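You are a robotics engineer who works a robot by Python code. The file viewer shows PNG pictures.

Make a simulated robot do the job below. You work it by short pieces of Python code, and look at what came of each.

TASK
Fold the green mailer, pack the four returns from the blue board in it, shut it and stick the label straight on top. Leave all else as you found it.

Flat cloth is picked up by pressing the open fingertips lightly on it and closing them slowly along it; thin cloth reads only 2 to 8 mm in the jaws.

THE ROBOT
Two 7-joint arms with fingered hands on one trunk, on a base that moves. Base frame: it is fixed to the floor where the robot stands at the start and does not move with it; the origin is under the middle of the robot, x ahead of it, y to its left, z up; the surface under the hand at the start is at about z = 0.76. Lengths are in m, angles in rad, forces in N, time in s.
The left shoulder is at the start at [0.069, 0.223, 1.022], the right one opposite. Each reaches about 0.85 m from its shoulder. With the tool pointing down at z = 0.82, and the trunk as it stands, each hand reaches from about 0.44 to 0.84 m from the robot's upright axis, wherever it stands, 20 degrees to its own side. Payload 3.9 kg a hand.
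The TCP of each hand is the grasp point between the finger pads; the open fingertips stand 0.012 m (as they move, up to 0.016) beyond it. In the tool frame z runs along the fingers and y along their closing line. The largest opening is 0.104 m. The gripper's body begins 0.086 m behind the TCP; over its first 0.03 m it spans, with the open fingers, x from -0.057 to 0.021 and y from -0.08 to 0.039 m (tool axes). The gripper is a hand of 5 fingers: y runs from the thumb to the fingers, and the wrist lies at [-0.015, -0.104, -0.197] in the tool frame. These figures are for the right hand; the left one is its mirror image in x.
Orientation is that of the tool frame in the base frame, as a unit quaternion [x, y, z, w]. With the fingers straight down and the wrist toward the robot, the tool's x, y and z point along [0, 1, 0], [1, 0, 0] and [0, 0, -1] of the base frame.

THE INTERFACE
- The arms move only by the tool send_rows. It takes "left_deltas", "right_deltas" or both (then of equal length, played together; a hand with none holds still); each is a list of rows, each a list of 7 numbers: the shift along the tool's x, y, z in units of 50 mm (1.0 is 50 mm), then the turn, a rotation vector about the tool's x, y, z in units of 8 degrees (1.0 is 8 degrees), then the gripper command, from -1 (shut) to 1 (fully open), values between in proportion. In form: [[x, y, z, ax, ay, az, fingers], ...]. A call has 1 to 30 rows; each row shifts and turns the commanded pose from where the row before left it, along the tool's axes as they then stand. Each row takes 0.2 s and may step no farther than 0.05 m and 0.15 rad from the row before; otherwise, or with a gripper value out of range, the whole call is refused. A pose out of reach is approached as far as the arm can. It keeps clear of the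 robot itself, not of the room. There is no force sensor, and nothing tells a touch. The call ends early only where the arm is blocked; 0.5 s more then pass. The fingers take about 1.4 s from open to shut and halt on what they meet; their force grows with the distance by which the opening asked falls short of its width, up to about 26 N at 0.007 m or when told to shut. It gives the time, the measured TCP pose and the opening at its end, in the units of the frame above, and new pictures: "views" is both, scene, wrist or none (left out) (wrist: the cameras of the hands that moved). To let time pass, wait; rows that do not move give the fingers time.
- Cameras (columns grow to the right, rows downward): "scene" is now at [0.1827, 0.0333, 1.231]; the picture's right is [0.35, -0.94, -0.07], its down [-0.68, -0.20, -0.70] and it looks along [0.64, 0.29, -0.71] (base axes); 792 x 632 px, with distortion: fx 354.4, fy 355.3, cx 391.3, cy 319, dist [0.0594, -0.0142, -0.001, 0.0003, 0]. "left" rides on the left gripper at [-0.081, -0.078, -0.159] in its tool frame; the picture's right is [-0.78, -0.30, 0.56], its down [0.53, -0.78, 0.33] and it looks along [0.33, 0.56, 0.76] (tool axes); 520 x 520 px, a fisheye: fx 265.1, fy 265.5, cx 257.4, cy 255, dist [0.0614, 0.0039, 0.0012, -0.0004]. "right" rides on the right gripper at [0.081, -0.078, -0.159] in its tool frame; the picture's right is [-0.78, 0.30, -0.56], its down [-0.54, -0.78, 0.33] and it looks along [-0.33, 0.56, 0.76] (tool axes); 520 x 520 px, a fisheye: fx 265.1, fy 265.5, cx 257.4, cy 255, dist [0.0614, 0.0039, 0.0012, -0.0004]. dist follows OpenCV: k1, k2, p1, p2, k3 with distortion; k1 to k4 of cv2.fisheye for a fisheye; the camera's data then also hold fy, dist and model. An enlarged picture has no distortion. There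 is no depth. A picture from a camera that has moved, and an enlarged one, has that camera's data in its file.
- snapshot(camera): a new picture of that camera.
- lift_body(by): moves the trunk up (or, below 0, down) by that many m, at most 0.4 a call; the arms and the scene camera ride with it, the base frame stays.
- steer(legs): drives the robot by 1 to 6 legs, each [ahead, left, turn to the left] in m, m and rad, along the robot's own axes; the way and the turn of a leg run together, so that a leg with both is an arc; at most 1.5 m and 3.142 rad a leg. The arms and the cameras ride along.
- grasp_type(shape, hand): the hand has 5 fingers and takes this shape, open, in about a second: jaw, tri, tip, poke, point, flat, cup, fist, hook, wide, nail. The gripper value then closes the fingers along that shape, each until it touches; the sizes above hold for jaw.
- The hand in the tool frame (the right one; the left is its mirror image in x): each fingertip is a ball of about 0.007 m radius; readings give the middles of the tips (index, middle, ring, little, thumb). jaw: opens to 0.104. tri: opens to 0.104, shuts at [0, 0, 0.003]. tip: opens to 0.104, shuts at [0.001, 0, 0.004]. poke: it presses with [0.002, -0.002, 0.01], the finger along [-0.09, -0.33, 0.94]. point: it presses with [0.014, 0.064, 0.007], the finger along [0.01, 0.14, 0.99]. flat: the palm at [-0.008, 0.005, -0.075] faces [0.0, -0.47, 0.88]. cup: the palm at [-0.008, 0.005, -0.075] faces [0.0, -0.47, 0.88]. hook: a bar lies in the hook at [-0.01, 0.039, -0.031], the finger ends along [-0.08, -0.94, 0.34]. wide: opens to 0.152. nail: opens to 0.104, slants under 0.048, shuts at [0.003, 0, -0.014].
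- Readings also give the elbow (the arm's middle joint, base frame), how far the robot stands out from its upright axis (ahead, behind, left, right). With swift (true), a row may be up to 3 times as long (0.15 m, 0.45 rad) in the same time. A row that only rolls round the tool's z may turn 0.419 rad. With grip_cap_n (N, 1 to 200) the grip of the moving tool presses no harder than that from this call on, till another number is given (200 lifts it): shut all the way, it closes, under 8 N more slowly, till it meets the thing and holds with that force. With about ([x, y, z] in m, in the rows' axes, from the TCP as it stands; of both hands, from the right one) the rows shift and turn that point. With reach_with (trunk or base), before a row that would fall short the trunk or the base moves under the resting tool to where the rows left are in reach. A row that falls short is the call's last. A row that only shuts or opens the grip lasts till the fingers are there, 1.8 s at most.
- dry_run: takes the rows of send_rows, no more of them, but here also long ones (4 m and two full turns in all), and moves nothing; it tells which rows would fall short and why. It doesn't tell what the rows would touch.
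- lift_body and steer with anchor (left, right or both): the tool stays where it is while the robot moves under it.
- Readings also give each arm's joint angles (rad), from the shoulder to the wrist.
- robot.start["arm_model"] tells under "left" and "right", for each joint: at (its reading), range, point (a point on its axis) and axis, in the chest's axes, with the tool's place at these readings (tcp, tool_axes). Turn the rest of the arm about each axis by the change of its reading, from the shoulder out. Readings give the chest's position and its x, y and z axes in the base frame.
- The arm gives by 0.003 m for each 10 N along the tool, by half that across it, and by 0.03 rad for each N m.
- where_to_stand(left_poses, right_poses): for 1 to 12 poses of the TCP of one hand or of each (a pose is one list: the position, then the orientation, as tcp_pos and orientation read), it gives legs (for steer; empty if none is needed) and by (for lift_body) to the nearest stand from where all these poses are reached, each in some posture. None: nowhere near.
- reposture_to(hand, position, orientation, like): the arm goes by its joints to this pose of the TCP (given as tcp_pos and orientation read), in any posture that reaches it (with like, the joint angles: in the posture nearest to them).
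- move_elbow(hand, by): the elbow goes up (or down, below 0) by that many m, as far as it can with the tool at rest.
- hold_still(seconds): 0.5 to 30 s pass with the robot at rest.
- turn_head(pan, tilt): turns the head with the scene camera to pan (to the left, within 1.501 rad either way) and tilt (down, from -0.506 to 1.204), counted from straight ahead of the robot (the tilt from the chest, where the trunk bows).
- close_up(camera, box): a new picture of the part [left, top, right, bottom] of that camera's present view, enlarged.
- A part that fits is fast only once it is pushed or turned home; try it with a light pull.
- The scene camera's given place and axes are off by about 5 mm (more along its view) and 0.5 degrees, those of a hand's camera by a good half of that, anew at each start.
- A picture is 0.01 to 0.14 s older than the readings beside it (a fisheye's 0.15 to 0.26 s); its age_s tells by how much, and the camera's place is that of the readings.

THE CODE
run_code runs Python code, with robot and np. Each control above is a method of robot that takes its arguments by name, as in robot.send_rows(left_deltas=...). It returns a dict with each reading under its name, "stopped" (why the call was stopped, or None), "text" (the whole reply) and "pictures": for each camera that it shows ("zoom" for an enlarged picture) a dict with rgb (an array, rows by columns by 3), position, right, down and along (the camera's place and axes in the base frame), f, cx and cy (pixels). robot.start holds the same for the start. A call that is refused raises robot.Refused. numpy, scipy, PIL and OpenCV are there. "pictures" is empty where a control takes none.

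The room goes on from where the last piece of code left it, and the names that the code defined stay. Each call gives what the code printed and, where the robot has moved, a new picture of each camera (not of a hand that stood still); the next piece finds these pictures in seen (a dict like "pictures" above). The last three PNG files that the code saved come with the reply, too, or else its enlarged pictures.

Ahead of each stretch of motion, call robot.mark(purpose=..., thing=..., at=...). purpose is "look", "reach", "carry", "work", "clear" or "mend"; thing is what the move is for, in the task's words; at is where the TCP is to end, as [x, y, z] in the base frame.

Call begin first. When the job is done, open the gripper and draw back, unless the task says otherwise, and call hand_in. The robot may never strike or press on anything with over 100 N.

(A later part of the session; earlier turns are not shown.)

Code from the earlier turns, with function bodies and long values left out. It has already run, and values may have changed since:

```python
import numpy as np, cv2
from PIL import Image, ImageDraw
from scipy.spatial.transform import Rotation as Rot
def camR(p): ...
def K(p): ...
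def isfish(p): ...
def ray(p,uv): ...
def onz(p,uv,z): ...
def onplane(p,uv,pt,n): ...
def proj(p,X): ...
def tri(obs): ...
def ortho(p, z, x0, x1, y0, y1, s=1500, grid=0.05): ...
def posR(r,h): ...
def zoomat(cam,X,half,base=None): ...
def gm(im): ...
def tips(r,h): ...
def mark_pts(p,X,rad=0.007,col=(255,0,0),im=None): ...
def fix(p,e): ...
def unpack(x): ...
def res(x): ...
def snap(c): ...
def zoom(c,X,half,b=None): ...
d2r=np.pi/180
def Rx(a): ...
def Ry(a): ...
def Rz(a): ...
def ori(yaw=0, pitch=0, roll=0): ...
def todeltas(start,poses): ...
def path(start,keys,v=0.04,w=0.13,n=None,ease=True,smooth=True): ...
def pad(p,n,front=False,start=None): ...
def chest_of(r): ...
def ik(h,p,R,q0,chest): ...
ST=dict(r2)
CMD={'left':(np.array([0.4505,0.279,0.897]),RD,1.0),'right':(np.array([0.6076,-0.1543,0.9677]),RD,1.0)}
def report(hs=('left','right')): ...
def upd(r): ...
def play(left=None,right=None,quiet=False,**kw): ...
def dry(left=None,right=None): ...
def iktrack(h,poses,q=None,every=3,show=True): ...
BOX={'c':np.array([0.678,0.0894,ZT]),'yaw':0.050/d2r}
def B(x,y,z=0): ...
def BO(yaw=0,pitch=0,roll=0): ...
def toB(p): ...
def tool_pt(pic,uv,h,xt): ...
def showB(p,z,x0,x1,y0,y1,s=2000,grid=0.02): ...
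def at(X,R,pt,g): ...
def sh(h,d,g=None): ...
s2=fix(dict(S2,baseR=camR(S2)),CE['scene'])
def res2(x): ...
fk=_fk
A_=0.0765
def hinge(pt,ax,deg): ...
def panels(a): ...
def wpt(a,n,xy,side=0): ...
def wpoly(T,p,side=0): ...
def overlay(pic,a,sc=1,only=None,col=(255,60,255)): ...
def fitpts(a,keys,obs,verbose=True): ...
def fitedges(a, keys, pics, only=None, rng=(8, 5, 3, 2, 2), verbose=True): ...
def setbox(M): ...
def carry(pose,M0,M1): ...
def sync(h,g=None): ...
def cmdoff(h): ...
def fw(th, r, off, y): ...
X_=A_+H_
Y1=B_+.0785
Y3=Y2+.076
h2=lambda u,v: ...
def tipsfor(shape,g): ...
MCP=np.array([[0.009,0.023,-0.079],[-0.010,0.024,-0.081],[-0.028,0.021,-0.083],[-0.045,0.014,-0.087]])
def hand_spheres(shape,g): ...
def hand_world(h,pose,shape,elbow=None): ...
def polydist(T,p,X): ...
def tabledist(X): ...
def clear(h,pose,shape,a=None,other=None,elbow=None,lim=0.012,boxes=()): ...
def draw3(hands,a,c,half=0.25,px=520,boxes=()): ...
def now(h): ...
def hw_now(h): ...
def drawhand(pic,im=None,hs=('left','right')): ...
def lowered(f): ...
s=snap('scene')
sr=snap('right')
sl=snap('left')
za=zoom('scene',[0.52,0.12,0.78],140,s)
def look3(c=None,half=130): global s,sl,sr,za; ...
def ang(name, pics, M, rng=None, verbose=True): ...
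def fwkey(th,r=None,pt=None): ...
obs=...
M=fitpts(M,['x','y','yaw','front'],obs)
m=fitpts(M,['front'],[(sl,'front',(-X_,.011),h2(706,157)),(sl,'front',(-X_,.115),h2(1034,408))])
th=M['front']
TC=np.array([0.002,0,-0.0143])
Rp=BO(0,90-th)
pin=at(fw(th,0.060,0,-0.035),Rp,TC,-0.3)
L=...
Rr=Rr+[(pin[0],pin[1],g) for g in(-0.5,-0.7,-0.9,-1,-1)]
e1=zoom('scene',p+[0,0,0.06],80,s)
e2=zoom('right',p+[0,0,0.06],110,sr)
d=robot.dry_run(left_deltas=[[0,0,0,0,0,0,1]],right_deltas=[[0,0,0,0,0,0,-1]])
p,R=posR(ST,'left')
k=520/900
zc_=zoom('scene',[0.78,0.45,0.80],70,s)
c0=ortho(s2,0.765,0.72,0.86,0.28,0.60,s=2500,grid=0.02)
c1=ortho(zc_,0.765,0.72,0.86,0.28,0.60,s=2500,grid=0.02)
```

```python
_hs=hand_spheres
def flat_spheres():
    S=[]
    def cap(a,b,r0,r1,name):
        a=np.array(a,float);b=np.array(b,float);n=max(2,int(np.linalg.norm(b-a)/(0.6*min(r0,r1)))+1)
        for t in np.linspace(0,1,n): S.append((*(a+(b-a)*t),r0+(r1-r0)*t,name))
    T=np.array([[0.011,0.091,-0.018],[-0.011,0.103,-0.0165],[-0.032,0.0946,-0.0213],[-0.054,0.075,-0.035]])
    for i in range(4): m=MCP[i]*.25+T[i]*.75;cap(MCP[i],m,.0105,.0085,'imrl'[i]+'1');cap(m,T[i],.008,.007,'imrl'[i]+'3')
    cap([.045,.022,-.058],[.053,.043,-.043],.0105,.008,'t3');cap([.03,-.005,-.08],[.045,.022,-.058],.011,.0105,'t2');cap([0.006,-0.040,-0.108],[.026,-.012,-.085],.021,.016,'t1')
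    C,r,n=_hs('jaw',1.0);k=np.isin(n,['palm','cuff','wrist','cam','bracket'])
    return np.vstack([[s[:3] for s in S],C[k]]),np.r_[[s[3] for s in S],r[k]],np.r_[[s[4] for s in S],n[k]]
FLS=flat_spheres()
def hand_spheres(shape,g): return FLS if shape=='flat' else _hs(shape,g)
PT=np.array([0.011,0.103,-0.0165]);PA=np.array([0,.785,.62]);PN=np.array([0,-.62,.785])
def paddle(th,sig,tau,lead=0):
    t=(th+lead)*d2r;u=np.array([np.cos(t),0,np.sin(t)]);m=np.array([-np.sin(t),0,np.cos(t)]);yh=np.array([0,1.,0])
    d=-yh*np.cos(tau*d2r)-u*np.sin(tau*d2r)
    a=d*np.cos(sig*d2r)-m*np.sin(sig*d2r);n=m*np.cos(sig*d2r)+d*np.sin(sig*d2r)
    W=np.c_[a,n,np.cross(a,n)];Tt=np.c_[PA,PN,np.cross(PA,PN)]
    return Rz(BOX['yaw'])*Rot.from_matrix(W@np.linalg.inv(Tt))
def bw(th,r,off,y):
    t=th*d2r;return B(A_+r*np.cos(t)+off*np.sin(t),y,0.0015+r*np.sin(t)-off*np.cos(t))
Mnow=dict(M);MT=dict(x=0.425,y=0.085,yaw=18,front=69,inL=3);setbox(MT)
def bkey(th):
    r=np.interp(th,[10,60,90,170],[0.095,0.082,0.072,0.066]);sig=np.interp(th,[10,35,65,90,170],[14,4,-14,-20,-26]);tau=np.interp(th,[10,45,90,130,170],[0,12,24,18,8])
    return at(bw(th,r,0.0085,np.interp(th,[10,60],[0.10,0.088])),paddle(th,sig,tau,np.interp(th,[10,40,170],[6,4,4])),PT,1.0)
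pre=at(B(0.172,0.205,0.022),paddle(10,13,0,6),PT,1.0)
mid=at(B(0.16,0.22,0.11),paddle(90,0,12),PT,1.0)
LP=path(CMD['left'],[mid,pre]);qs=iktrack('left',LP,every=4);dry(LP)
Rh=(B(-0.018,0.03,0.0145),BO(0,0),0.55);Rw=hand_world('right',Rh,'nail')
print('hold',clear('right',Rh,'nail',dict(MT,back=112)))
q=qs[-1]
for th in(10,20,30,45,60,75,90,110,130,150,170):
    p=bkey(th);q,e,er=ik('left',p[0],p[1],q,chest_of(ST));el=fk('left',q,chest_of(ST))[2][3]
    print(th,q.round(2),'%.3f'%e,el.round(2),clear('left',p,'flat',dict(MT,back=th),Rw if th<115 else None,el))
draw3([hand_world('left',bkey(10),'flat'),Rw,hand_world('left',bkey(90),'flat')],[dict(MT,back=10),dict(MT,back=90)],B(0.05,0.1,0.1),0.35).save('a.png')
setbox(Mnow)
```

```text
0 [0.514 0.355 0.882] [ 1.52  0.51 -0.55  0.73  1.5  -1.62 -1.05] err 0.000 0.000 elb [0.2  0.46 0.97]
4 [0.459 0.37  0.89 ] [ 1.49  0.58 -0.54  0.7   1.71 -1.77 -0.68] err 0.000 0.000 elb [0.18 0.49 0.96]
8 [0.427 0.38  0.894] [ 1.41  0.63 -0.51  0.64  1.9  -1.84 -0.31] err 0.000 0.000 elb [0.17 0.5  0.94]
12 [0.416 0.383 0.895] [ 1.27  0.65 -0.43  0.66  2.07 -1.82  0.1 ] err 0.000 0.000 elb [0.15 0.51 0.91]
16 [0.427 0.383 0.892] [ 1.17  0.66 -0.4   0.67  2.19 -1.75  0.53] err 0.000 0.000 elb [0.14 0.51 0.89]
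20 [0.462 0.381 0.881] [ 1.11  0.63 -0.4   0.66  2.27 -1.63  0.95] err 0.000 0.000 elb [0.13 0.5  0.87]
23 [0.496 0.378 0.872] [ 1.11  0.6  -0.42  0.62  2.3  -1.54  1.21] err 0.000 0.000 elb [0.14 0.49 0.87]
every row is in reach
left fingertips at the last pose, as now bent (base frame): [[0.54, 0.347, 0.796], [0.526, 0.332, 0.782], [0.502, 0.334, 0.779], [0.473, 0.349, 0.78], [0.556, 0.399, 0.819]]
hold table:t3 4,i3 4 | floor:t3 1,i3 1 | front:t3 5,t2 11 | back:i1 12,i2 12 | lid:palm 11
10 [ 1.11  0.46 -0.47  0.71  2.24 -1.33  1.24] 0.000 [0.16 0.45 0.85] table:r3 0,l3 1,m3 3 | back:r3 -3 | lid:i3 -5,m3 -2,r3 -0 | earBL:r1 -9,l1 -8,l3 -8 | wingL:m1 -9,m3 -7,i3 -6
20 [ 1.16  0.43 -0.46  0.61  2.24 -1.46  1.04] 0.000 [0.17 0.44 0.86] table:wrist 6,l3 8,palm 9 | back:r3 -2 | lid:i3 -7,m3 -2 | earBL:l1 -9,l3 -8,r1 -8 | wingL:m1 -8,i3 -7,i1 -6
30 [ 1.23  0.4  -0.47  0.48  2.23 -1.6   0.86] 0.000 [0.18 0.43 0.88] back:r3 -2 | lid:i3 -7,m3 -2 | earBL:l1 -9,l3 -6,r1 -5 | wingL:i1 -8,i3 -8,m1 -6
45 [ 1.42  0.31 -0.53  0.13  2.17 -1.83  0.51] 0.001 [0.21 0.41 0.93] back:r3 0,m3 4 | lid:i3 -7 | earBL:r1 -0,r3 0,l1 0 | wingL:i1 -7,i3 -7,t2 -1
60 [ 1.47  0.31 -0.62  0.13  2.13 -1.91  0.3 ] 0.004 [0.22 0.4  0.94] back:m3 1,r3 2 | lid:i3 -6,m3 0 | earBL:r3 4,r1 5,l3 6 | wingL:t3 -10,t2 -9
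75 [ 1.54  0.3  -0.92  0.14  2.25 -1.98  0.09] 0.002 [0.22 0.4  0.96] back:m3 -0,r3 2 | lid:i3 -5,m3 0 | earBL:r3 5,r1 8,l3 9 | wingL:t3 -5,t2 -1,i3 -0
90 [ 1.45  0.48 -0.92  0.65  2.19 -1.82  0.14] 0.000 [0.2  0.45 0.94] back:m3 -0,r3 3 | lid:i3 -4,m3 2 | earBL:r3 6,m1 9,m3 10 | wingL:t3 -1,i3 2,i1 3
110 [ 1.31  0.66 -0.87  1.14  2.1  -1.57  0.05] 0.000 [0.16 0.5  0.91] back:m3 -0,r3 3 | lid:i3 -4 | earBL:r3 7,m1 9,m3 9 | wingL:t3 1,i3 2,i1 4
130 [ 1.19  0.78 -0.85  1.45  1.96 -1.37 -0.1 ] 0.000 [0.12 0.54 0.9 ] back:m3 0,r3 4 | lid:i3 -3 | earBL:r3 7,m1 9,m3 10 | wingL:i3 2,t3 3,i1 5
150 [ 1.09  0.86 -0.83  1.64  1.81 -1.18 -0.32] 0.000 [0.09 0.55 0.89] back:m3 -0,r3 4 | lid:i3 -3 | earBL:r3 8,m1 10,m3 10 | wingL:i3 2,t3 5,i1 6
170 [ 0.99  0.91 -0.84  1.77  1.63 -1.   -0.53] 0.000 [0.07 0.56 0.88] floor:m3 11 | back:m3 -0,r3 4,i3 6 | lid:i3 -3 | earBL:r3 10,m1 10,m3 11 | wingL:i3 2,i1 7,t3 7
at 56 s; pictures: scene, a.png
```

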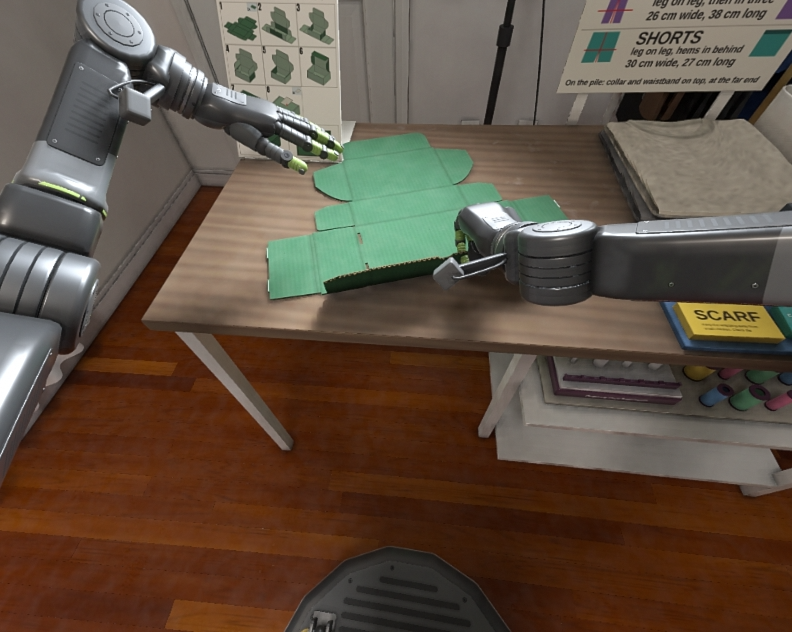

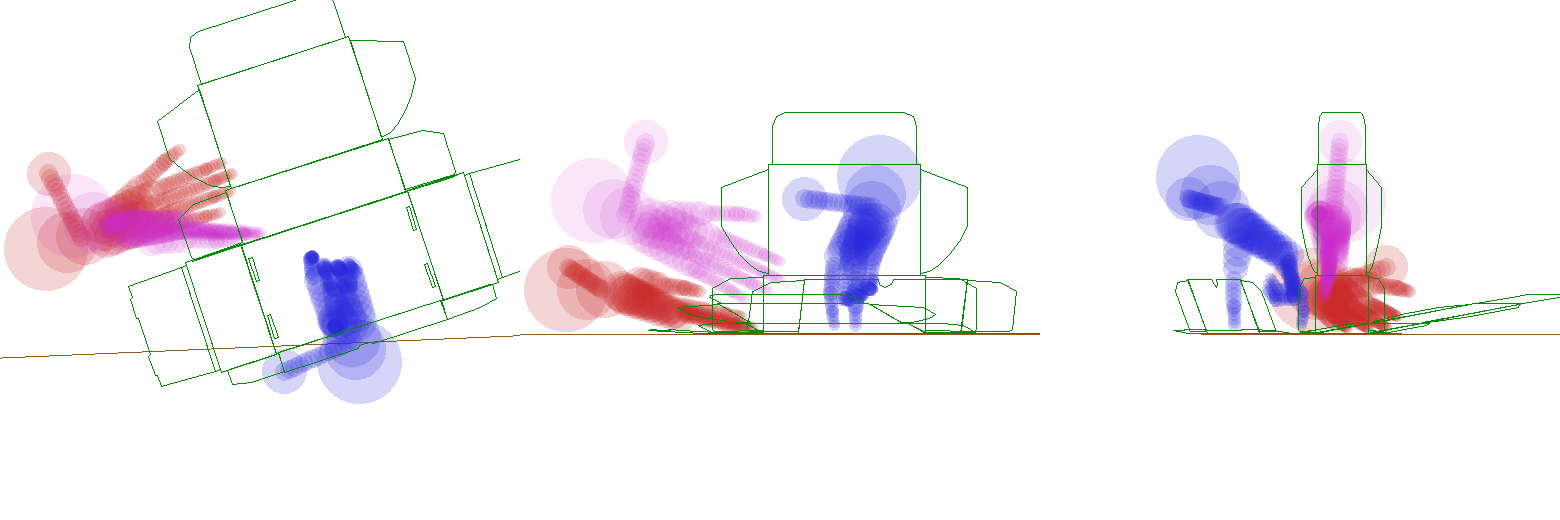

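```python
MT=dict(x=0.422,y=0.072,yaw=23,front=69,inL=3);setbox(MT)
BK=np.array([[12,.105,.118,14,-12,-4],[30,.100,.122,6,0,-12],[45,.095,.122,-7,14,-15],[60,.088,.112,-15,18,-12],[75,.080,.097,-19,20,-8],[90,.074,.09,-21,22,-6],[130,.068,.09,-24,16,-5],[175,.064,.09,-27,6,-3]])
def bkey(th,dr=0):
    r,y,sig,tau,lead=[np.interp(th,BK[:,0],BK[:,i]) for i in range(1,6)]
    return at(bw(th,r+dr,0.0085,y),paddle(th,sig,tau,lead),PT,1.0)
k12=bkey(12);pre=(k12[0]+Rz(BOX['yaw']).apply([-0.012,0.075,0.0]),k12[1],1.0)
hi=(pre[0]+[0,0,0.06],paddle(35,10,0,0),1.0)
LP=path(CMD['left'],[hi,pre]);qs=iktrack('left',LP,every=6)
Rh=(B(-0.018,0.03,0.0145),BO(0,0),0.55);Rw=hand_world('right',Rh,'nail')
q=qs[-1];print('pre',clear('left',pre,'flat',dict(MT,tilt=14,z=0.09,x=MT['x']+0.01)))
for th in(12,20,30,38,45,52,60,75,90,110,130,150,170):
    p=bkey(th);q,e,er=ik('left',p[0],p[1],q,chest_of(ST));el=fk('left',q,chest_of(ST))[2][3]
    T=panels(dict(MT,back=th))['lid'][0];X,r,n=hand_world('left',p,'flat');tt=(X[n=='t3'][-1]-T[:3,3])@T[:3,:3]
    print(th,q.round(2),'%.3f'%e,el.round(2),'thumb',tt.round(3),clear('left',p,'flat',dict(MT,back=th),Rw if th<115 else None,el,lim=0.02)[:110])
dry(LP+path(pre,[bkey(t) for t in(12,30,45,60,75,90,130,170)]))
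setbox(Mnow)
```

```text
0 [0.52  0.353 0.883] [ 1.55  0.48 -0.56  0.67  1.49 -1.62 -1.08] err 0.000 0.000 elb [0.2  0.46 0.97]
4 [0.503 0.355 0.905] [ 1.76  0.38 -0.55  0.13  1.52 -1.74 -0.92] err 0.002 0.043 elb [0.22 0.43 1.03]
5 [0.499 0.355 0.908] [ 1.75  0.39 -0.52  0.13  1.54 -1.75 -0.81] err 0.003 0.065 elb [0.22 0.43 1.03]
6 [0.496 0.356 0.912] [ 1.73  0.4  -0.49  0.13  1.56 -1.77 -0.7 ] err 0.004 0.082 elb [0.22 0.43 1.03]
7 [0.492 0.356 0.915] [ 1.72  0.41 -0.46  0.13  1.59 -1.78 -0.59] err 0.005 0.094 elb [0.22 0.44 1.02]
8 [0.489 0.356 0.917] [ 1.69  0.42 -0.43  0.13  1.61 -1.79 -0.48] err 0.005 0.099 elb [0.21 0.44 1.01]
9 [0.486 0.357 0.919] [ 1.67  0.43 -0.39  0.13  1.63 -1.8  -0.36] err 0.005 0.098 elb [0.21 0.44 1.01]
10 [0.483 0.357 0.921] [ 1.64  0.44 -0.36  0.13  1.66 -1.81 -0.25] err 0.004 0.091 elb [0.21 0.45 1.  ]
11 [0.481 0.357 0.922] [ 1.62  0.45 -0.32  0.13  1.68 -1.82 -0.14] err 0.004 0.078 elb [0.21 0.45 0.99]
12 [0.479 0.357 0.923] [ 1.59  0.45 -0.29  0.13  1.71 -1.83 -0.03] err 0.003 0.059 elb [0.21 0.45 0.99]
16 [0.473 0.358 0.926] [ 1.52  0.44 -0.19  0.06  1.81 -1.87  0.36] err 0.003 0.070 elb [0.2  0.45 0.97]
17 [0.472 0.358 0.926] [ 1.5   0.44 -0.17  0.06  1.83 -1.88  0.46] err 0.006 0.113 elb [0.2  0.45 0.96]
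18 [0.471 0.358 0.926] [ 1.48  0.44 -0.16  0.06  1.86 -1.89  0.56] err 0.008 0.159 elb [0.2  0.45 0.95]
19 [0.471 0.358 0.926] [ 1.47  0.44 -0.14  0.06  1.88 -1.89  0.66] err 0.010 0.208 elb [0.2  0.45 0.95]
20 [0.471 0.358 0.924] [ 1.45  0.43 -0.13  0.06  1.9  -1.89  0.75] err 0.013 0.264 elb [0.2  0.45 0.94]
21 [0.471 0.358 0.912] [ 1.42  0.43 -0.13  0.06  1.92 -1.88  0.83] err 0.015 0.315 elb [0.2  0.45 0.94]
22 [0.471 0.358 0.895] [ 1.37  0.43 -0.12  0.06  1.95 -1.87  0.89] err 0.017 0.358 elb [0.2  0.45 0.92]
23 [0.471 0.358 0.875] [ 1.33  0.42 -0.11  0.06  1.97 -1.85  0.96] err 0.019 0.398 elb [0.19 0.45 0.91]
24 [0.471 0.358 0.866] [ 1.31  0.42 -0.11  0.06  1.99 -1.84  0.99] err 0.020 0.418 elb [0.19 0.45 0.9 ]
pre table:wrist 4,m3 8,r3 9
12 [ 1.33  0.3  -0.12  0.06  1.99 -1.68  0.98] 0.017 [0.2  0.41 0.91] thumb [0.234 0.188 0.021] table:wrist 4,m3 8,r3 9 | back:r3 2 | lid:m3 6,r3 8 | earBL:r1 -3,l3 -3,r3 -2 | wingL:i3 -8,m1 -8,m3 -7
20 [ 1.35  0.31 -0.13  0.06  2.   -1.74  0.94] 0.014 [0.2  0.41 0.91] thumb [0.239 0.186 0.013] table:wrist 1 | back:r3 5 | lid:m3 8,r3 12 | earBL:l3 -2,r1 -2,r3 -1 | wingL:i1 -9,i3 -8,m1 -6
30 [ 1.37  0.32 -0.14  0.06  1.99 -1.81  0.89] 0.010 [0.21 0.41 0.92] thumb [0.244 0.183 0.002] table:wrist 2 | back:r3 10 | lid:m3 10 | earBL:l1 -3,l3 -2,r3 -2 | wingL:i1 -6,i3 -5,m1 -3
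38 [ 1.06  0.37 -0.06  0.67  2.06 -1.65  1.14] 0.000 [0.16 0.43 0.84] thumb [ 0.247  0.177 -0.009] table:wrist -4 | back:r3 12,m3 15 | lid:m3 10 | earBL:l3 -8,l1 -7,r3 -3 | wingL:i3 -0,m3 -0,i1 0
45 [ 1.36  0.34 -0.19  0.13  2.02 -1.9   0.84] 0.001 [0.2  0.42 0.91] thumb [ 0.249  0.17  -0.019] table:wrist -3 | back:m3 13,r3 15 | lid:m3 10,i3 15 | earBL:l3 -7,r3 -3,l1 -1 | wingL:m3 -0,i3 1,m1 4
52 [ 1.38  0.33 -0.23  0.13  2.01 -1.95  0.72] 0.002 [0.21 0.42 0.92] thumb [ 0.246  0.163 -0.022] table:wrist 5 | back:m3 9,r3 11 | lid:m3 5,i3 10 | earBL:l3 -4,r3 -4,l1 1 | wingL:m3 -0,i3 2,m1 5
60 [ 1.41  0.34 -0.57  0.13  2.27 -1.98  0.58] 0.003 [0.21 0.41 0.93] thumb [ 0.244  0.155 -0.024] table:wrist 19 | back:m3 6,r3 6 | lid:m3 2,i3 6 | earBL:r3 -2,l3 -1 | wingL:m3 -0,i3 2
75 [ 1.45  0.35 -0.87  0.26  2.39 -1.98  0.33] 0.000 [0.21 0.41 0.93] thumb [ 0.237  0.137 -0.024] back:r3 -1,m3 0 | lid:m3 0,i3 1 | earBL:r3 -0,l3 4 | wingL:i3 3,m3 3,m1 8
90 [ 1.35  0.53 -0.87  0.78  2.31 -1.75  0.32] 0.000 [0.18 0.47 0.91] thumb [ 0.233  0.126 -0.023] back:m3 -0,r3 0 | lid:i3 0,m3 1 | earBL:r3 3,l3 6,r1 9 | wingL:i3 6,m3 6,m1 9
110 [ 1.24  0.68 -0.83  1.19  2.19 -1.54  0.18] 0.000 [0.15 0.51 0.9 ] thumb [ 0.228  0.131 -0.024] back:m3 0,r3 1 | lid:i3 1,m3 3 | earBL:r3 4,l3 7,m3 10 | wingL:i3 5,m3 8,i1 10
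130 [ 1.15  0.78 -0.82  1.47  2.02 -1.36  0.02] 0.000 [0.12 0.53 0.89] thumb [ 0.223  0.135 -0.025] back:m3 0,r3 1 | lid:i3 1,m3 5 | earBL:r3 5,l3 8,m3 10 | wingL:i3 5,m3 9,i1 10
150 [ 1.06  0.85 -0.82  1.67  1.84 -1.19 -0.17] 0.000 [0.09 0.55 0.88] thumb [ 0.217  0.14  -0.025] back:m3 -0,r3 1 | lid:i3 0,m3 6 | earBL:r3 6,l3 9,m3 10 | wingL:i3 4
170 [ 0.99  0.9  -0.84  1.82  1.61 -1.02 -0.34] 0.000 [0.07 0.56 0.88] thumb [ 0.211  0.146 -0.025] table:r3 12,m3 14,l3 17 | floor:r3 9,m3 11,i3 15 | back:m3 -0,r3 2,i3 6 | lid:i3 0 | earBL:r3 7,l3 10,m3 10 | 
left hand would fall short: row 3, 4, 5, 6, 7, 8, 9, 10, 11, 12, 13, 14, 15, 16, 17, 18, 19 (row 3: joint 4 at its end (1 is at the shoulder); short by 0.01 m and 0.244 rad; another posture of the arm reaches the last pose; with reach_with the robot looks for a place from which the rows are in reach)
left fingertips at the last pose, as now bent (base frame): [[0.376, 0.16, 0.784], [0.401, 0.159, 0.78], [0.414, 0.178, 0.778], [0.424, 0.209, 0.784], [0.328, 0.181, 0.811]]
at 56 s; pictures: scene
```

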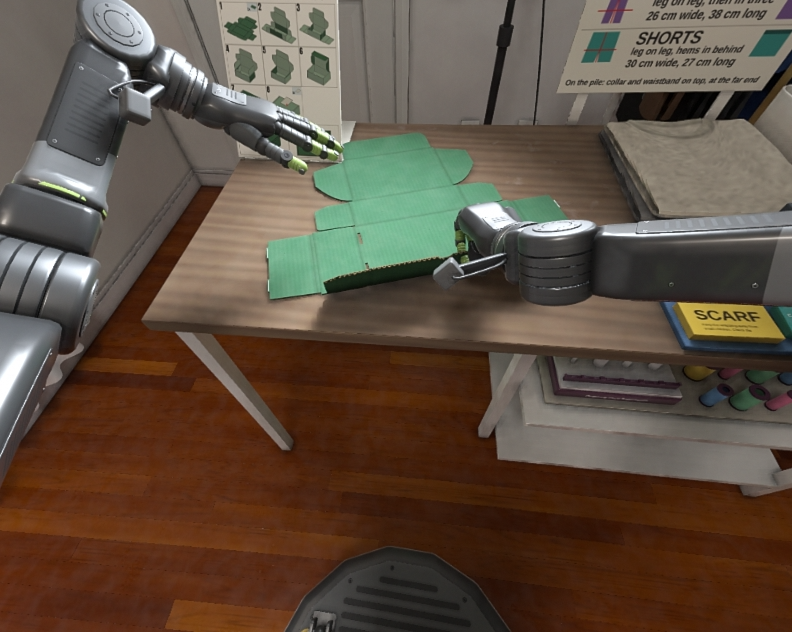

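```python
setbox(MT)
_pd=paddle
def paddle(th,sig,tau,lead=0):
    R=_pd(th,sig,tau,0);a=R.apply(PA)
    return Rot.from_rotvec(a*lead*d2r)*R
print(paddle(0,0,0,10).apply([-1,0,0]))
BK=np.array([[12,.105,.118,15,-10,-4],[30,.100,.122,7,0,-10],[45,.095,.122,-3,7,-13],[60,.088,.112,-11,11,-11],[75,.080,.097,-13,14,-10],[90,.075,.09,-15,16,-8],[130,.070,.09,-22,14,-5],[175,.066,.09,-27,6,-3]])
k12=bkey(12);pre=(k12[0]+Rz(BOX['yaw']).apply([-0.012,0.075,0.0]),k12[1],1.0)
tip0=CMD['left'][0]+CMD['left'][1].apply(PT);tip1=pre[0]+pre[1].apply(PT)
def rollkeys(zend):
    ks=[]
    for f,th,sg,ta in((0.25,140,-30,18),(0.5,98,-8,22),(0.75,55,10,10),(1,12,15,-10)):
        ks.append(at(tip0+(tip1+[0,0,zend]-tip0)*min(1,f*1.5)*[1,1,f],paddle(th,sg,ta,-4*f),PT,1.0))
    return ks
LP=path(CMD['left'],rollkeys(0.05));LP2=path(LP[-1],[pre],v=0.02);qs=iktrack('left',LP+LP2,every=5)
for p in LP[::3]: print(clear('left',p,'flat',Mnow,lim=0.03),end=' ; ')
q=qs[-1];print('pre',clear('left',pre,'flat',dict(MT,tilt=14,z=0.09,x=MT['x']+0.01),lim=0.02))
for th in(12,20,30,38,45,52,60,75,90,110,130,150,170):
    p=bkey(th);q,e,er=ik('left',p[0],p[1],q,chest_of(ST));el=fk('left',q,chest_of(ST))[2][3]
    T=panels(dict(MT,back=th))['lid'][0];X,r,n=hand_world('left',p,'flat');tt=(X[n=='t3'][-1]-T[:3,3])@T[:3,:3]
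    print(th,q.round(2),'%.3f'%e,el.round(2),'thumb',tt.round(3),clear('left',p,'flat',dict(MT,back=th),Rw if th<115 else None,el,lim=0.02)[:110])
dry(LP+LP2+path(pre,[bkey(t) for t in(12,30,45,60,75,90,130,170)]))
setbox(Mnow)
```

```text
[0.9065 0.3848 0.1737]
0 [0.516 0.353 0.883] [ 1.54  0.5  -0.56  0.73  1.49 -1.62 -1.04] err 0.000 0.000 elb [0.2  0.46 0.97]
5 [0.466 0.348 0.908] [ 1.63  0.5  -0.68  0.59  1.63 -1.81 -0.52] err 0.000 0.000 elb [0.2  0.46 0.99]
10 [0.43  0.34  0.913] [ 1.42  0.61 -0.55  0.77  1.87 -1.8   0.08] err 0.000 0.000 elb [0.18 0.49 0.94]
15 [0.427 0.34  0.916] [ 1.14  0.69 -0.41  0.96  2.12 -1.61  0.61] err 0.000 0.000 elb [0.13 0.52 0.88]
20 [0.436 0.345 0.917] [ 0.84  0.76 -0.31  1.24  2.3  -1.25  1.13] err 0.000 0.000 elb [0.07 0.54 0.84]
25 [0.472 0.358 0.916] [ 0.73  0.82 -0.33  1.41  2.36 -0.88  1.62] err 0.000 0.000 elb [0.04 0.55 0.83]
29 [0.472 0.358 0.866] [ 0.68  0.76 -0.32  1.32  2.37 -0.93  1.49] err 0.000 0.000 elb [0.04 0.53 0.81]
 ;  ;  ;  ;  ;  ;  ;  ;  ; pre table:wrist 5,m3 8,r3 9
12 [ 0.81  0.62 -0.43  1.25  2.28 -0.84  1.52] 0.000 [0.08 0.5  0.81] thumb [0.235 0.187 0.021] table:wrist 5,m3 8,r3 9 | back:r3 3 | lid:m3 6,r3 9 | earBL:r1 -3,l3 -3,r3 -2 | wingL:m1 -8,i3 -8,m3 -7
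20 [ 0.83  0.59 -0.38  1.17  2.33 -1.    1.37] 0.000 [0.09 0.49 0.81] thumb [0.239 0.186 0.014] table:wrist 1 | back:r3 5 | lid:m3 8,r3 12 | earBL:l3 -3,r1 -2,r3 -2 | wingL:i1 -9,i3 -8,m1 -6
30 [ 0.89  0.57 -0.37  1.06  2.36 -1.19  1.23] 0.000 [0.1  0.48 0.82] thumb [0.242 0.184 0.006] table:wrist 3 | back:r3 9 | lid:m3 10 | earBL:l1 -3,l3 -3,r3 -2 | wingL:i1 -7,i3 -6,m3 -3
38 [ 0.96  0.53 -0.37  0.92  2.37 -1.37  1.1 ] 0.000 [0.12 0.47 0.83] thumb [ 0.244  0.181 -0.002] table:wrist 2 | back:r3 11,m3 15 | lid:m3 10 | earBL:l1 -7,l3 -6,r3 -4 | wingL:i1 -3,i3 -2,m3 -1
45 [ 1.05  0.5  -0.39  0.79  2.36 -1.53  0.99] 0.000 [0.14 0.47 0.84] thumb [ 0.245  0.177 -0.009] table:wrist 7 | back:r3 12,m3 13 | lid:m3 10 | earBL:l1 -8,l3 -8,r3 -5 | wingL:i3 -1,m3 -0,i1 0
52 [ 1.1   0.48 -0.41  0.72  2.33 -1.64  0.87] 0.000 [0.15 0.46 0.85] thumb [ 0.243  0.17  -0.012] table:wrist 13 | back:r3 9,m3 9 | lid:m3 5,i3 11 | earBL:l3 -7,l1 -6,r3 -5 | wingL:i3 -0,m3 -0,i1 2
60 [ 1.17  0.45 -0.44  0.64  2.29 -1.74  0.72] 0.000 [0.17 0.45 0.87] thumb [ 0.241  0.161 -0.015] back:r3 5,m3 6 | lid:m3 2,i3 6 | earBL:l3 -4,r3 -3,l1 -1 | wingL:m3 -0,i3 0,m1 4
75 [ 1.13  0.49 -0.47  0.86  2.2  -1.69  0.61] 0.000 [0.16 0.46 0.86] thumb [ 0.236  0.142 -0.016] back:r3 -3,m3 0 | lid:m3 0,i3 0 | earBL:l3 -2,r3 -2,l1 2 | wingL:i3 1,m3 2,m1 5
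90 [ 1.09  0.54 -0.48  1.08  2.09 -1.63  0.48] 0.000 [0.14 0.47 0.85] thumb [ 0.232  0.133 -0.016] back:r3 -2,m3 -0 | lid:i3 -0,m3 0 | earBL:l3 0,r3 1,r1 4 | wingL:i3 3,m3 4,i1 5
110 [ 1.02  0.6  -0.48  1.32  1.97 -1.56  0.28] 0.000 [0.12 0.49 0.85] thumb [ 0.229  0.134 -0.019] back:r3 -1,m3 -0 | lid:i3 -0,m3 2 | earBL:r3 2,l3 3,r1 6 | wingL:i3 4,m3 6,i1 7
130 [ 0.95  0.66 -0.49  1.54  1.81 -1.47  0.1 ] 0.000 [0.1  0.51 0.84] thumb [ 0.225  0.135 -0.021] back:m3 0,r3 1 | lid:i3 -0,m3 3 | earBL:r3 4,l3 6,m1 9 | wingL:i3 4,m3 8,i1 8
150 [ 0.86  0.71 -0.5   1.71  1.64 -1.35 -0.12] 0.000 [0.08 0.52 0.83] thumb [ 0.22   0.14  -0.022] back:m3 -0,r3 1 | lid:i3 -0,m3 5 | earBL:r3 5,l3 8,m3 9 | wingL:i3 4,i1 9,m3 9
170 [ 0.78  0.76 -0.53  1.85  1.44 -1.21 -0.31] 0.000 [0.06 0.53 0.83] thumb [ 0.215  0.144 -0.024] table:r3 13,m3 14,l3 18 | floor:r3 10,m3 11,i3 16 | back:m3 0,r3 2 | lid:i3 0,m3 6 | earBL:r3 7,m3 10,l3 10 | 
every row is in reach
left fingertips at the last pose, as now bent (base frame): [[0.374, 0.158, 0.784], [0.399, 0.158, 0.78], [0.412, 0.178, 0.779], [0.421, 0.209, 0.784], [0.326, 0.178, 0.811]]
at 56 s; pictures: scene
```

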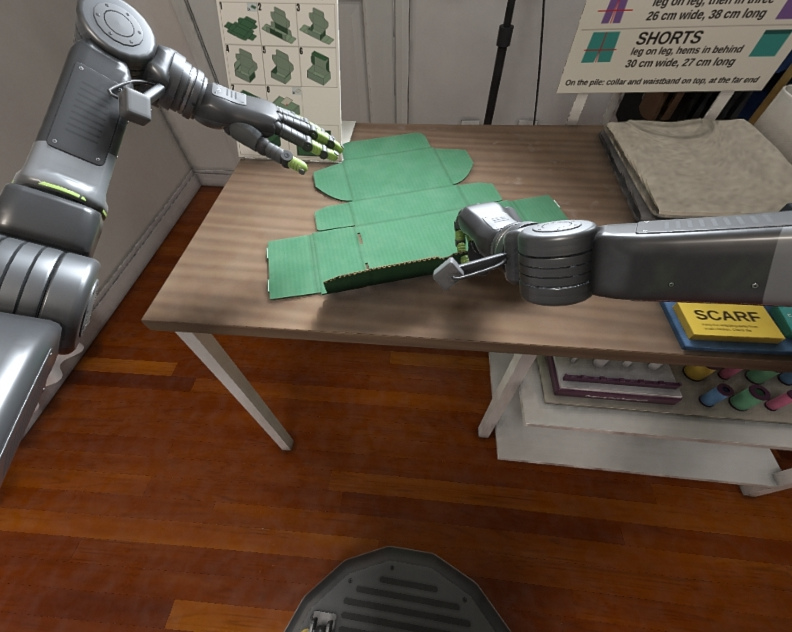

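```python
setbox(MT)
BK=np.array([[12,.105,.118,17.5,-10,-5],[30,.100,.122,10,1,-11],[45,.095,.122,-1,8,-14],[60,.088,.112,-11,12,-11],[75,.080,.097,-13,14,-9],[90,.075,.09,-15,16,-6],[130,.070,.09,-22,14,-4],[175,.066,.09,-27,6,-3]])
k12=bkey(12);pre=(k12[0]+Rz(BOX['yaw']).apply([-0.012,0.075,0.0]),k12[1],1.0);tip1=pre[0]+pre[1].apply(PT)
LP=path(CMD['left'],rollkeys(0.05))
Rt=carry(CMD['right'],Mnow,MT);Rt=(Rt[0]+[0,0,0.012],Rt[1],-1)
Rr=path(CMD['right'],[(CMD['right'][0]+[-0.012,-0.004,0.008],CMD['right'][1],-1),Rt],v=[0.008,0.015]);print(len(LP),len(Rr))
dry(LP,Rr)
robot.mark(purpose='carry',thing='the green mailer',at=list(Rt[0]))
play(LP,Rr)
look3(B(0.1,0,0),150)
M=fitedges(dict(MT,z=0.009,tilt=1.4),['x','y','yaw','z','tilt'],[za,sr],rng=(25,15,8,4,2));overlay(za,M,1.3).save('a.png')
```

```text
26 11
every row is in reach
left fingertips at the last pose, as now bent (base frame): [[0.513, 0.334, 0.837], [0.502, 0.315, 0.825], [0.479, 0.31, 0.825], [0.447, 0.317, 0.829], [0.516, 0.39, 0.854]]
right fingertips at the last pose, as now bent (base frame): [[0.346, 0.004, 0.831], [0.334, -0.014, 0.863], [0.335, -0.033, 0.87], [0.336, -0.044, 0.875], [0.335, -0.002, 0.826]]
left pos [0.4703 0.3564 0.9159] err mm [-1.4 -1.4 -0.2] rot err deg [-0.3 -0.7 -0. ] w 0.0001 flat q [0.677, 0.705, -0.141, 1.422, 2.164, -0.979, 1.712] elbow [0.044, 0.5216, 0.8072]
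right pos [0.3508 0.0022 0.8165] err mm [0.1 0.7 0.4] rot err deg [ 0.  -0.   0.1] w 0.0001 nail q [2.032, 0.801, -2.084, 2.281, -2.796, 0.946, -1.499] elbow [0.1465, -0.3579, 1.0704]
{'x': 0.4208, 'y': 0.068, 'yaw': 20.9744, 'z': 0.0069, 'tilt': 1.0425} n 669 med mm 1.17
at 62 s; pictures: scene, right, left, a.png
```

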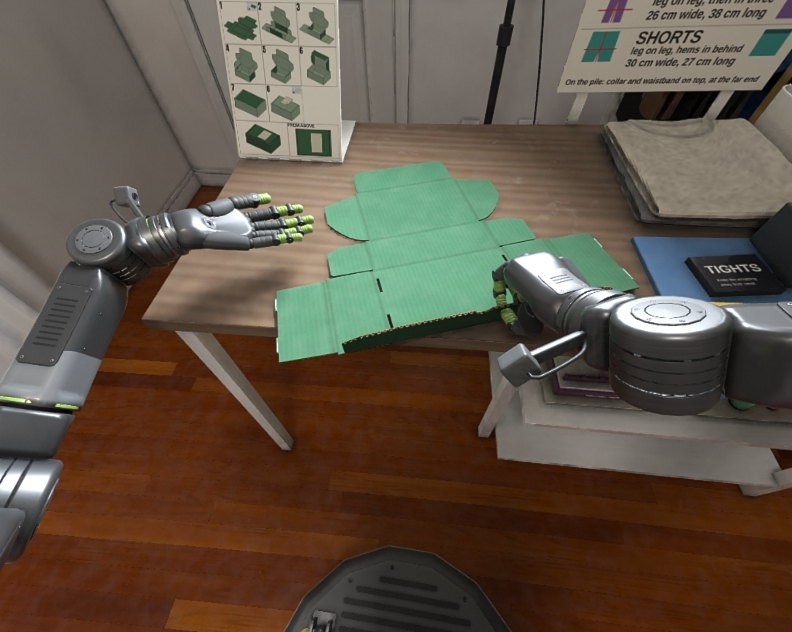

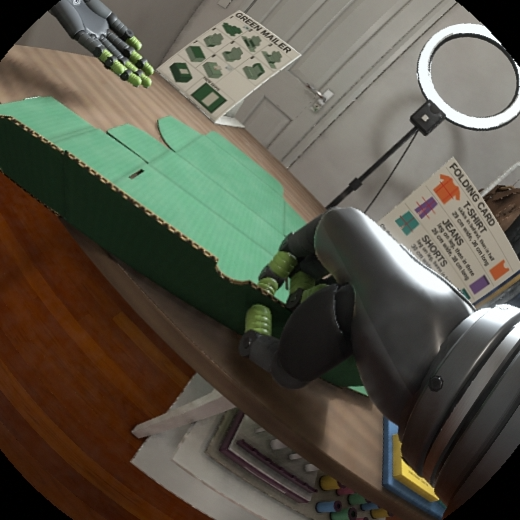

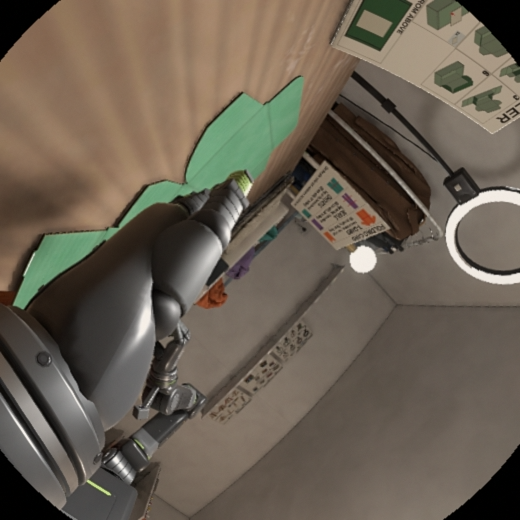

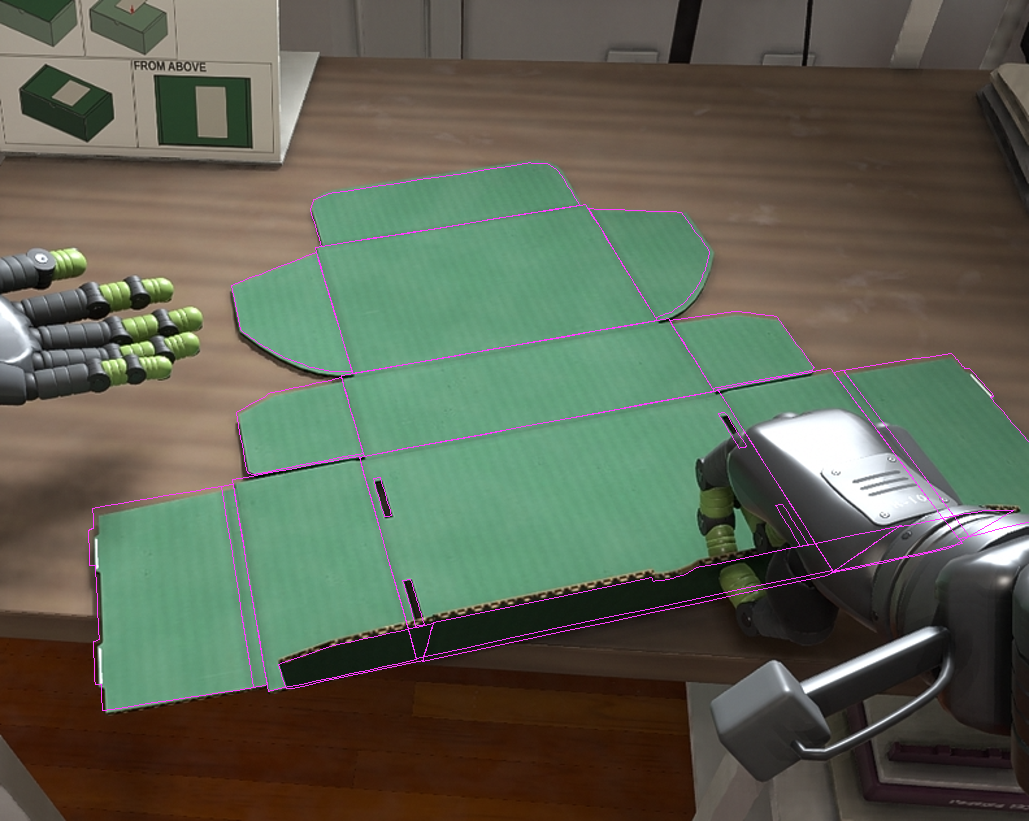

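```python
MF=dict(x=M['x'],y=M['y'],yaw=M['yaw'],front=69,inL=2);setbox(MF)
Rlow=CMD['right']
def tilted(pose,deg):
    piv=B(0.373,0,0);Rr=Rot.from_rotvec(Rz(BOX['yaw']).apply([0,1,0])*deg*d2r)
    return (piv+Rr.apply(pose[0]-piv),Rr*pose[1],pose[2])
k12=bkey(12);pre=(k12[0]+Rz(BOX['yaw']).apply([-0.008,0.075,0.0]),k12[1],1.0)
Rr=path(CMD['right'],[tilted(Rlow,6),tilted(Rlow,12.5)],v=0.018);L=path(CMD['left'],[pre],v=0.015)
dry(L,Rr)
robot.mark(purpose='reach',thing='back wall of the green mailer',at=list(k12[0]))
play(L,Rr)
look3(B(0.1,0.05,0.04),150)
c=B(0.373*(1-np.cos(13.5*d2r)),0,0)
M=fitedges(dict(MF,x=c[0],y=c[1],z=0.085,tilt=13.5,back=3),['x','y','yaw','z','tilt','roll','back'],[za,sr],rng=(25,15,8,4,2));overlay(za,M,1.3).save('a.png');overlay(sl,M,2).save('b.png')
for n,xy in(('wingL',(X_+.066,.174)),('wingL',(X_+.029,.149)),('earBL',(A_+.06,.187)),('lid',(X_+.03,.107))): print(n,toB(wpt(M,n,xy,-1)))
print(toB(tips(ST,'left')))
```

```text
every row is in reach
left fingertips at the last pose, as now bent (base frame): [[0.526, 0.329, 0.783], [0.513, 0.31, 0.771], [0.49, 0.306, 0.773], [0.458, 0.312, 0.783], [0.526, 0.38, 0.8]]
right fingertips at the last pose, as now bent (base frame): [[0.37, 0.014, 0.929], [0.366, -0.002, 0.972], [0.368, -0.02, 0.978], [0.371, -0.032, 0.984], [0.358, 0.007, 0.928]]
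left pos [0.4855 0.349  0.8678] err mm [-1.6 -1.5 -0.5] rot err deg [ 0.  -0.7 -0.1] w 0.0001 flat q [0.716, 0.644, -0.19, 1.264, 2.138, -1.047, 1.616] elbow [0.055, 0.5069, 0.8046]
right pos [0.3715 0.0093 0.9154] err mm [-0.8 -0.5  0.6] rot err deg [-0.1 -0.  -0.1] w 0.0001 nail q [2.384, 0.677, -2.059, 2.059, -1.953, 0.841, -1.934] elbow [0.1305, -0.3286, 1.1671]
{'x': 0.4298, 'y': 0.071, 'yaw': 21.6008, 'z': 0.0843, 'tilt': 15.3392, 'roll': 0.2961, 'back': 2.993} n 678 med mm 0.96
wingL [0.2218 0.1759 0.0342]
wingL [0.1859 0.1505 0.042 ]
earBL [0.1401 0.188  0.0521]
lid [0.1873 0.1085 0.0416]
[[0.1907 0.2054 0.0219]
 [0.1721 0.1924 0.0104]
 [0.1487 0.1975 0.0127]
 [0.1219 0.2138 0.0236]
 [0.2093 0.2525 0.04  ]]
at 64 s; pictures: scene, right, left, a.png, b.png
```

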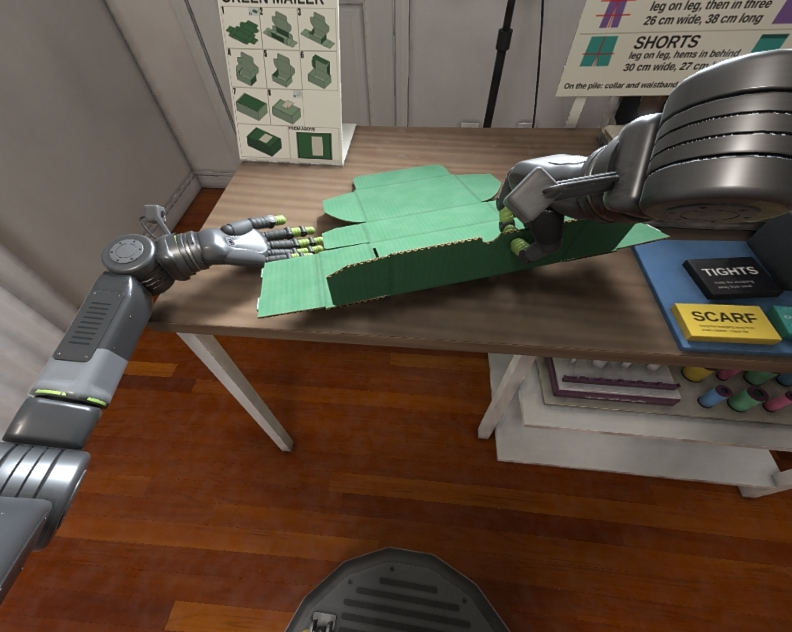

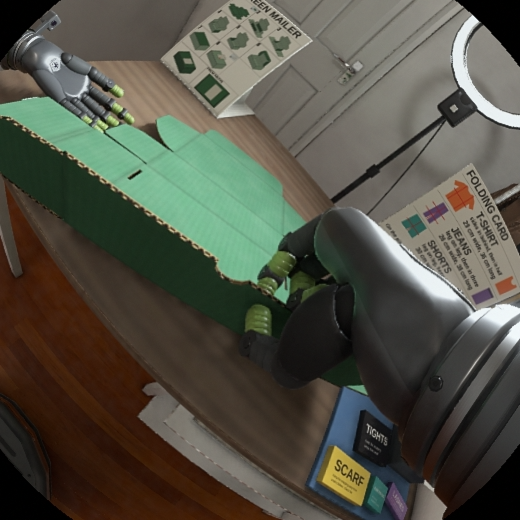

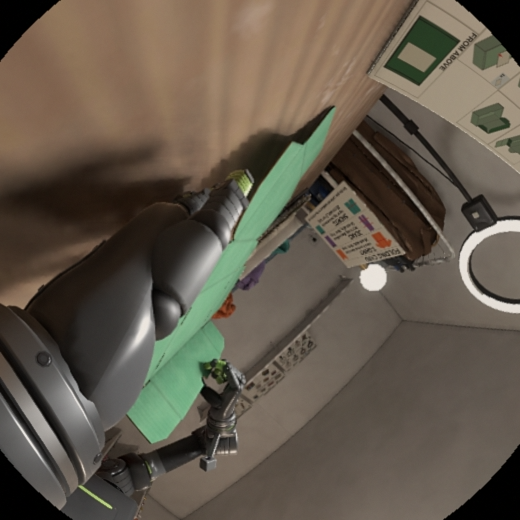

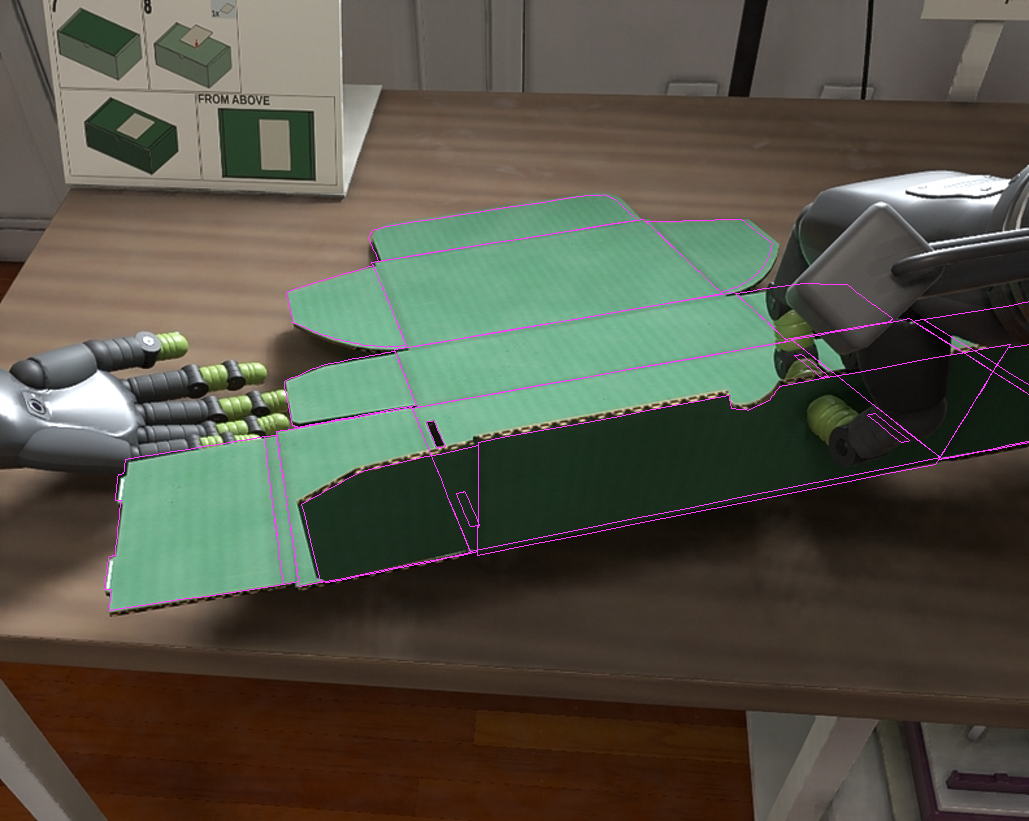

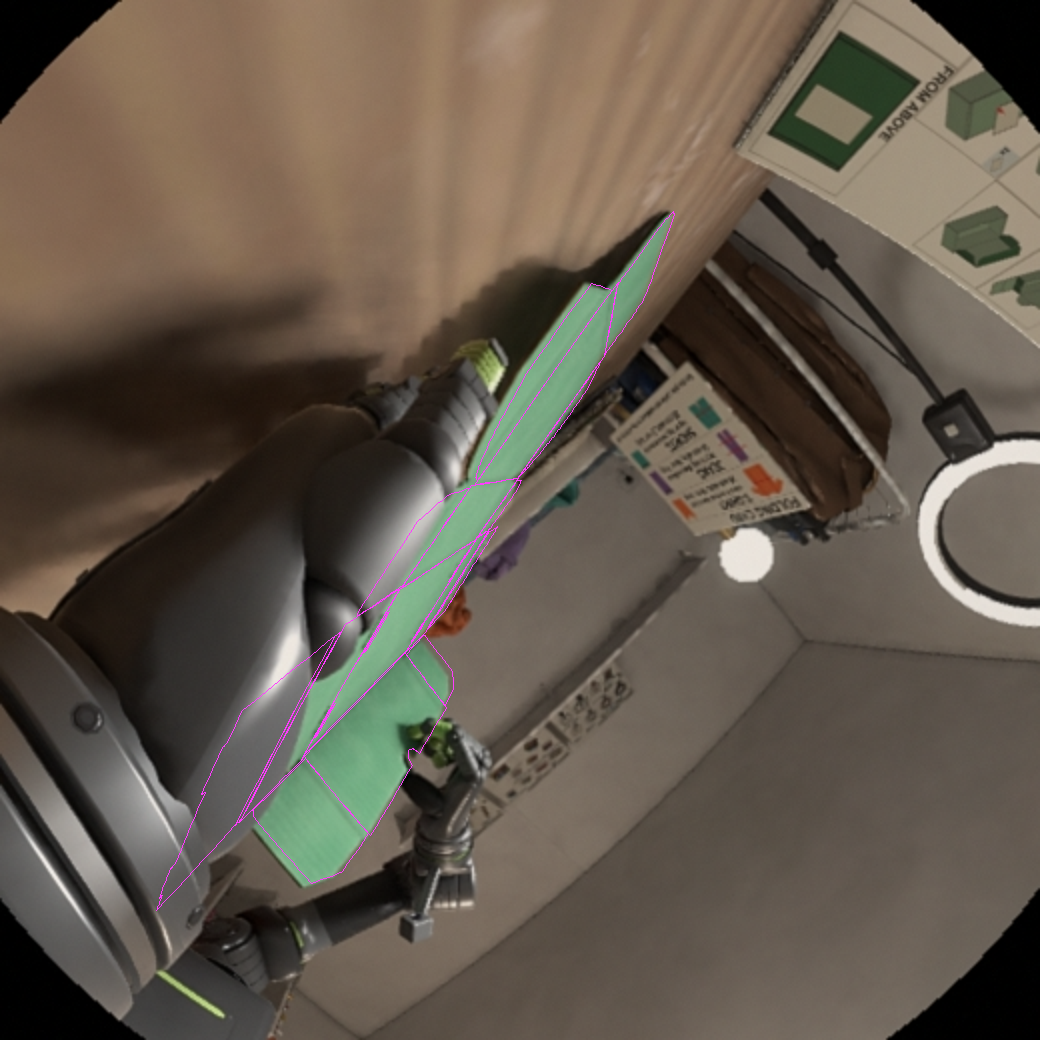

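```python
L=path(CMD['left'],[k12],v=0.02)
Rend=(Rlow[0]+Rz(BOX['yaw']).apply([-0.004,0,-0.0125]),Rz(BOX['yaw'])*Ry(-3)*Rz(-BOX['yaw'])*Rlow[1],-1)
Rr=[CMD['right']]*(len(L)-1)+path(CMD['right'],[tilted(Rlow,6),Rlow,Rend],v=[0.02,0.018,0.008])
Rr+=[(Rend[0],Rend[1],g) for g in(-0.65,-0.3)]
dry(L,Rr)
play(L,Rr,grip_cap_n=200)
look3(B(0.08,0.05,0.03),150)
M=fitedges(dict(MF,z=0.008,tilt=-5,roll=4,back=4),['x','y','yaw','z','tilt','roll','back','wingL','earBL','inL'],[za,sr],rng=(20,12,8,4,2));overlay(za,M,1.3).save('a.png');overlay(sr,M,2).save('b.png')
```

```text
every row is in reach
left fingertips at the last pose, as now bent (base frame): [[0.56, 0.262, 0.782], [0.548, 0.243, 0.772], [0.524, 0.239, 0.773], [0.493, 0.245, 0.784], [0.56, 0.312, 0.801]]
right fingertips at the last pose, as now bent (base frame): [[0.342, 0.003, 0.817], [0.326, -0.017, 0.856], [0.328, -0.035, 0.862], [0.329, -0.048, 0.866], [0.33, -0.004, 0.813]]
left pos [0.5205 0.2813 0.8691] err mm [-0.9 -2.   0.8] rot err deg [ 0.  -0.7 -0.3] w 0.096 flat q [0.817, 0.525, -0.288, 1.237, 2.039, -0.946, 1.656] elbow [0.0896, 0.4734, 0.7984]
right pos [0.3468 0.0004 0.8044] err mm [-0.2  0.3  0.8] rot err deg [ 0.1 -0.  -0.2] w 0.0362 nail q [1.459, 0.899, -1.524, 2.304, -2.861, 1.07, -1.85] elbow [0.1199, -0.3773, 0.9512]
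{'x': 0.4309, 'y': 0.0694, 'yaw': 21.7164, 'z': 0.0072, 'tilt': -2.219, 'roll': 4.7518, 'back': 3.3545, 'wingL': -13.1387, 'earBL': 5.5537, 'inL': 1.0886} n 485 med mm 1.1
at 68 s; pictures: scene, right, left, a.png, b.png
```

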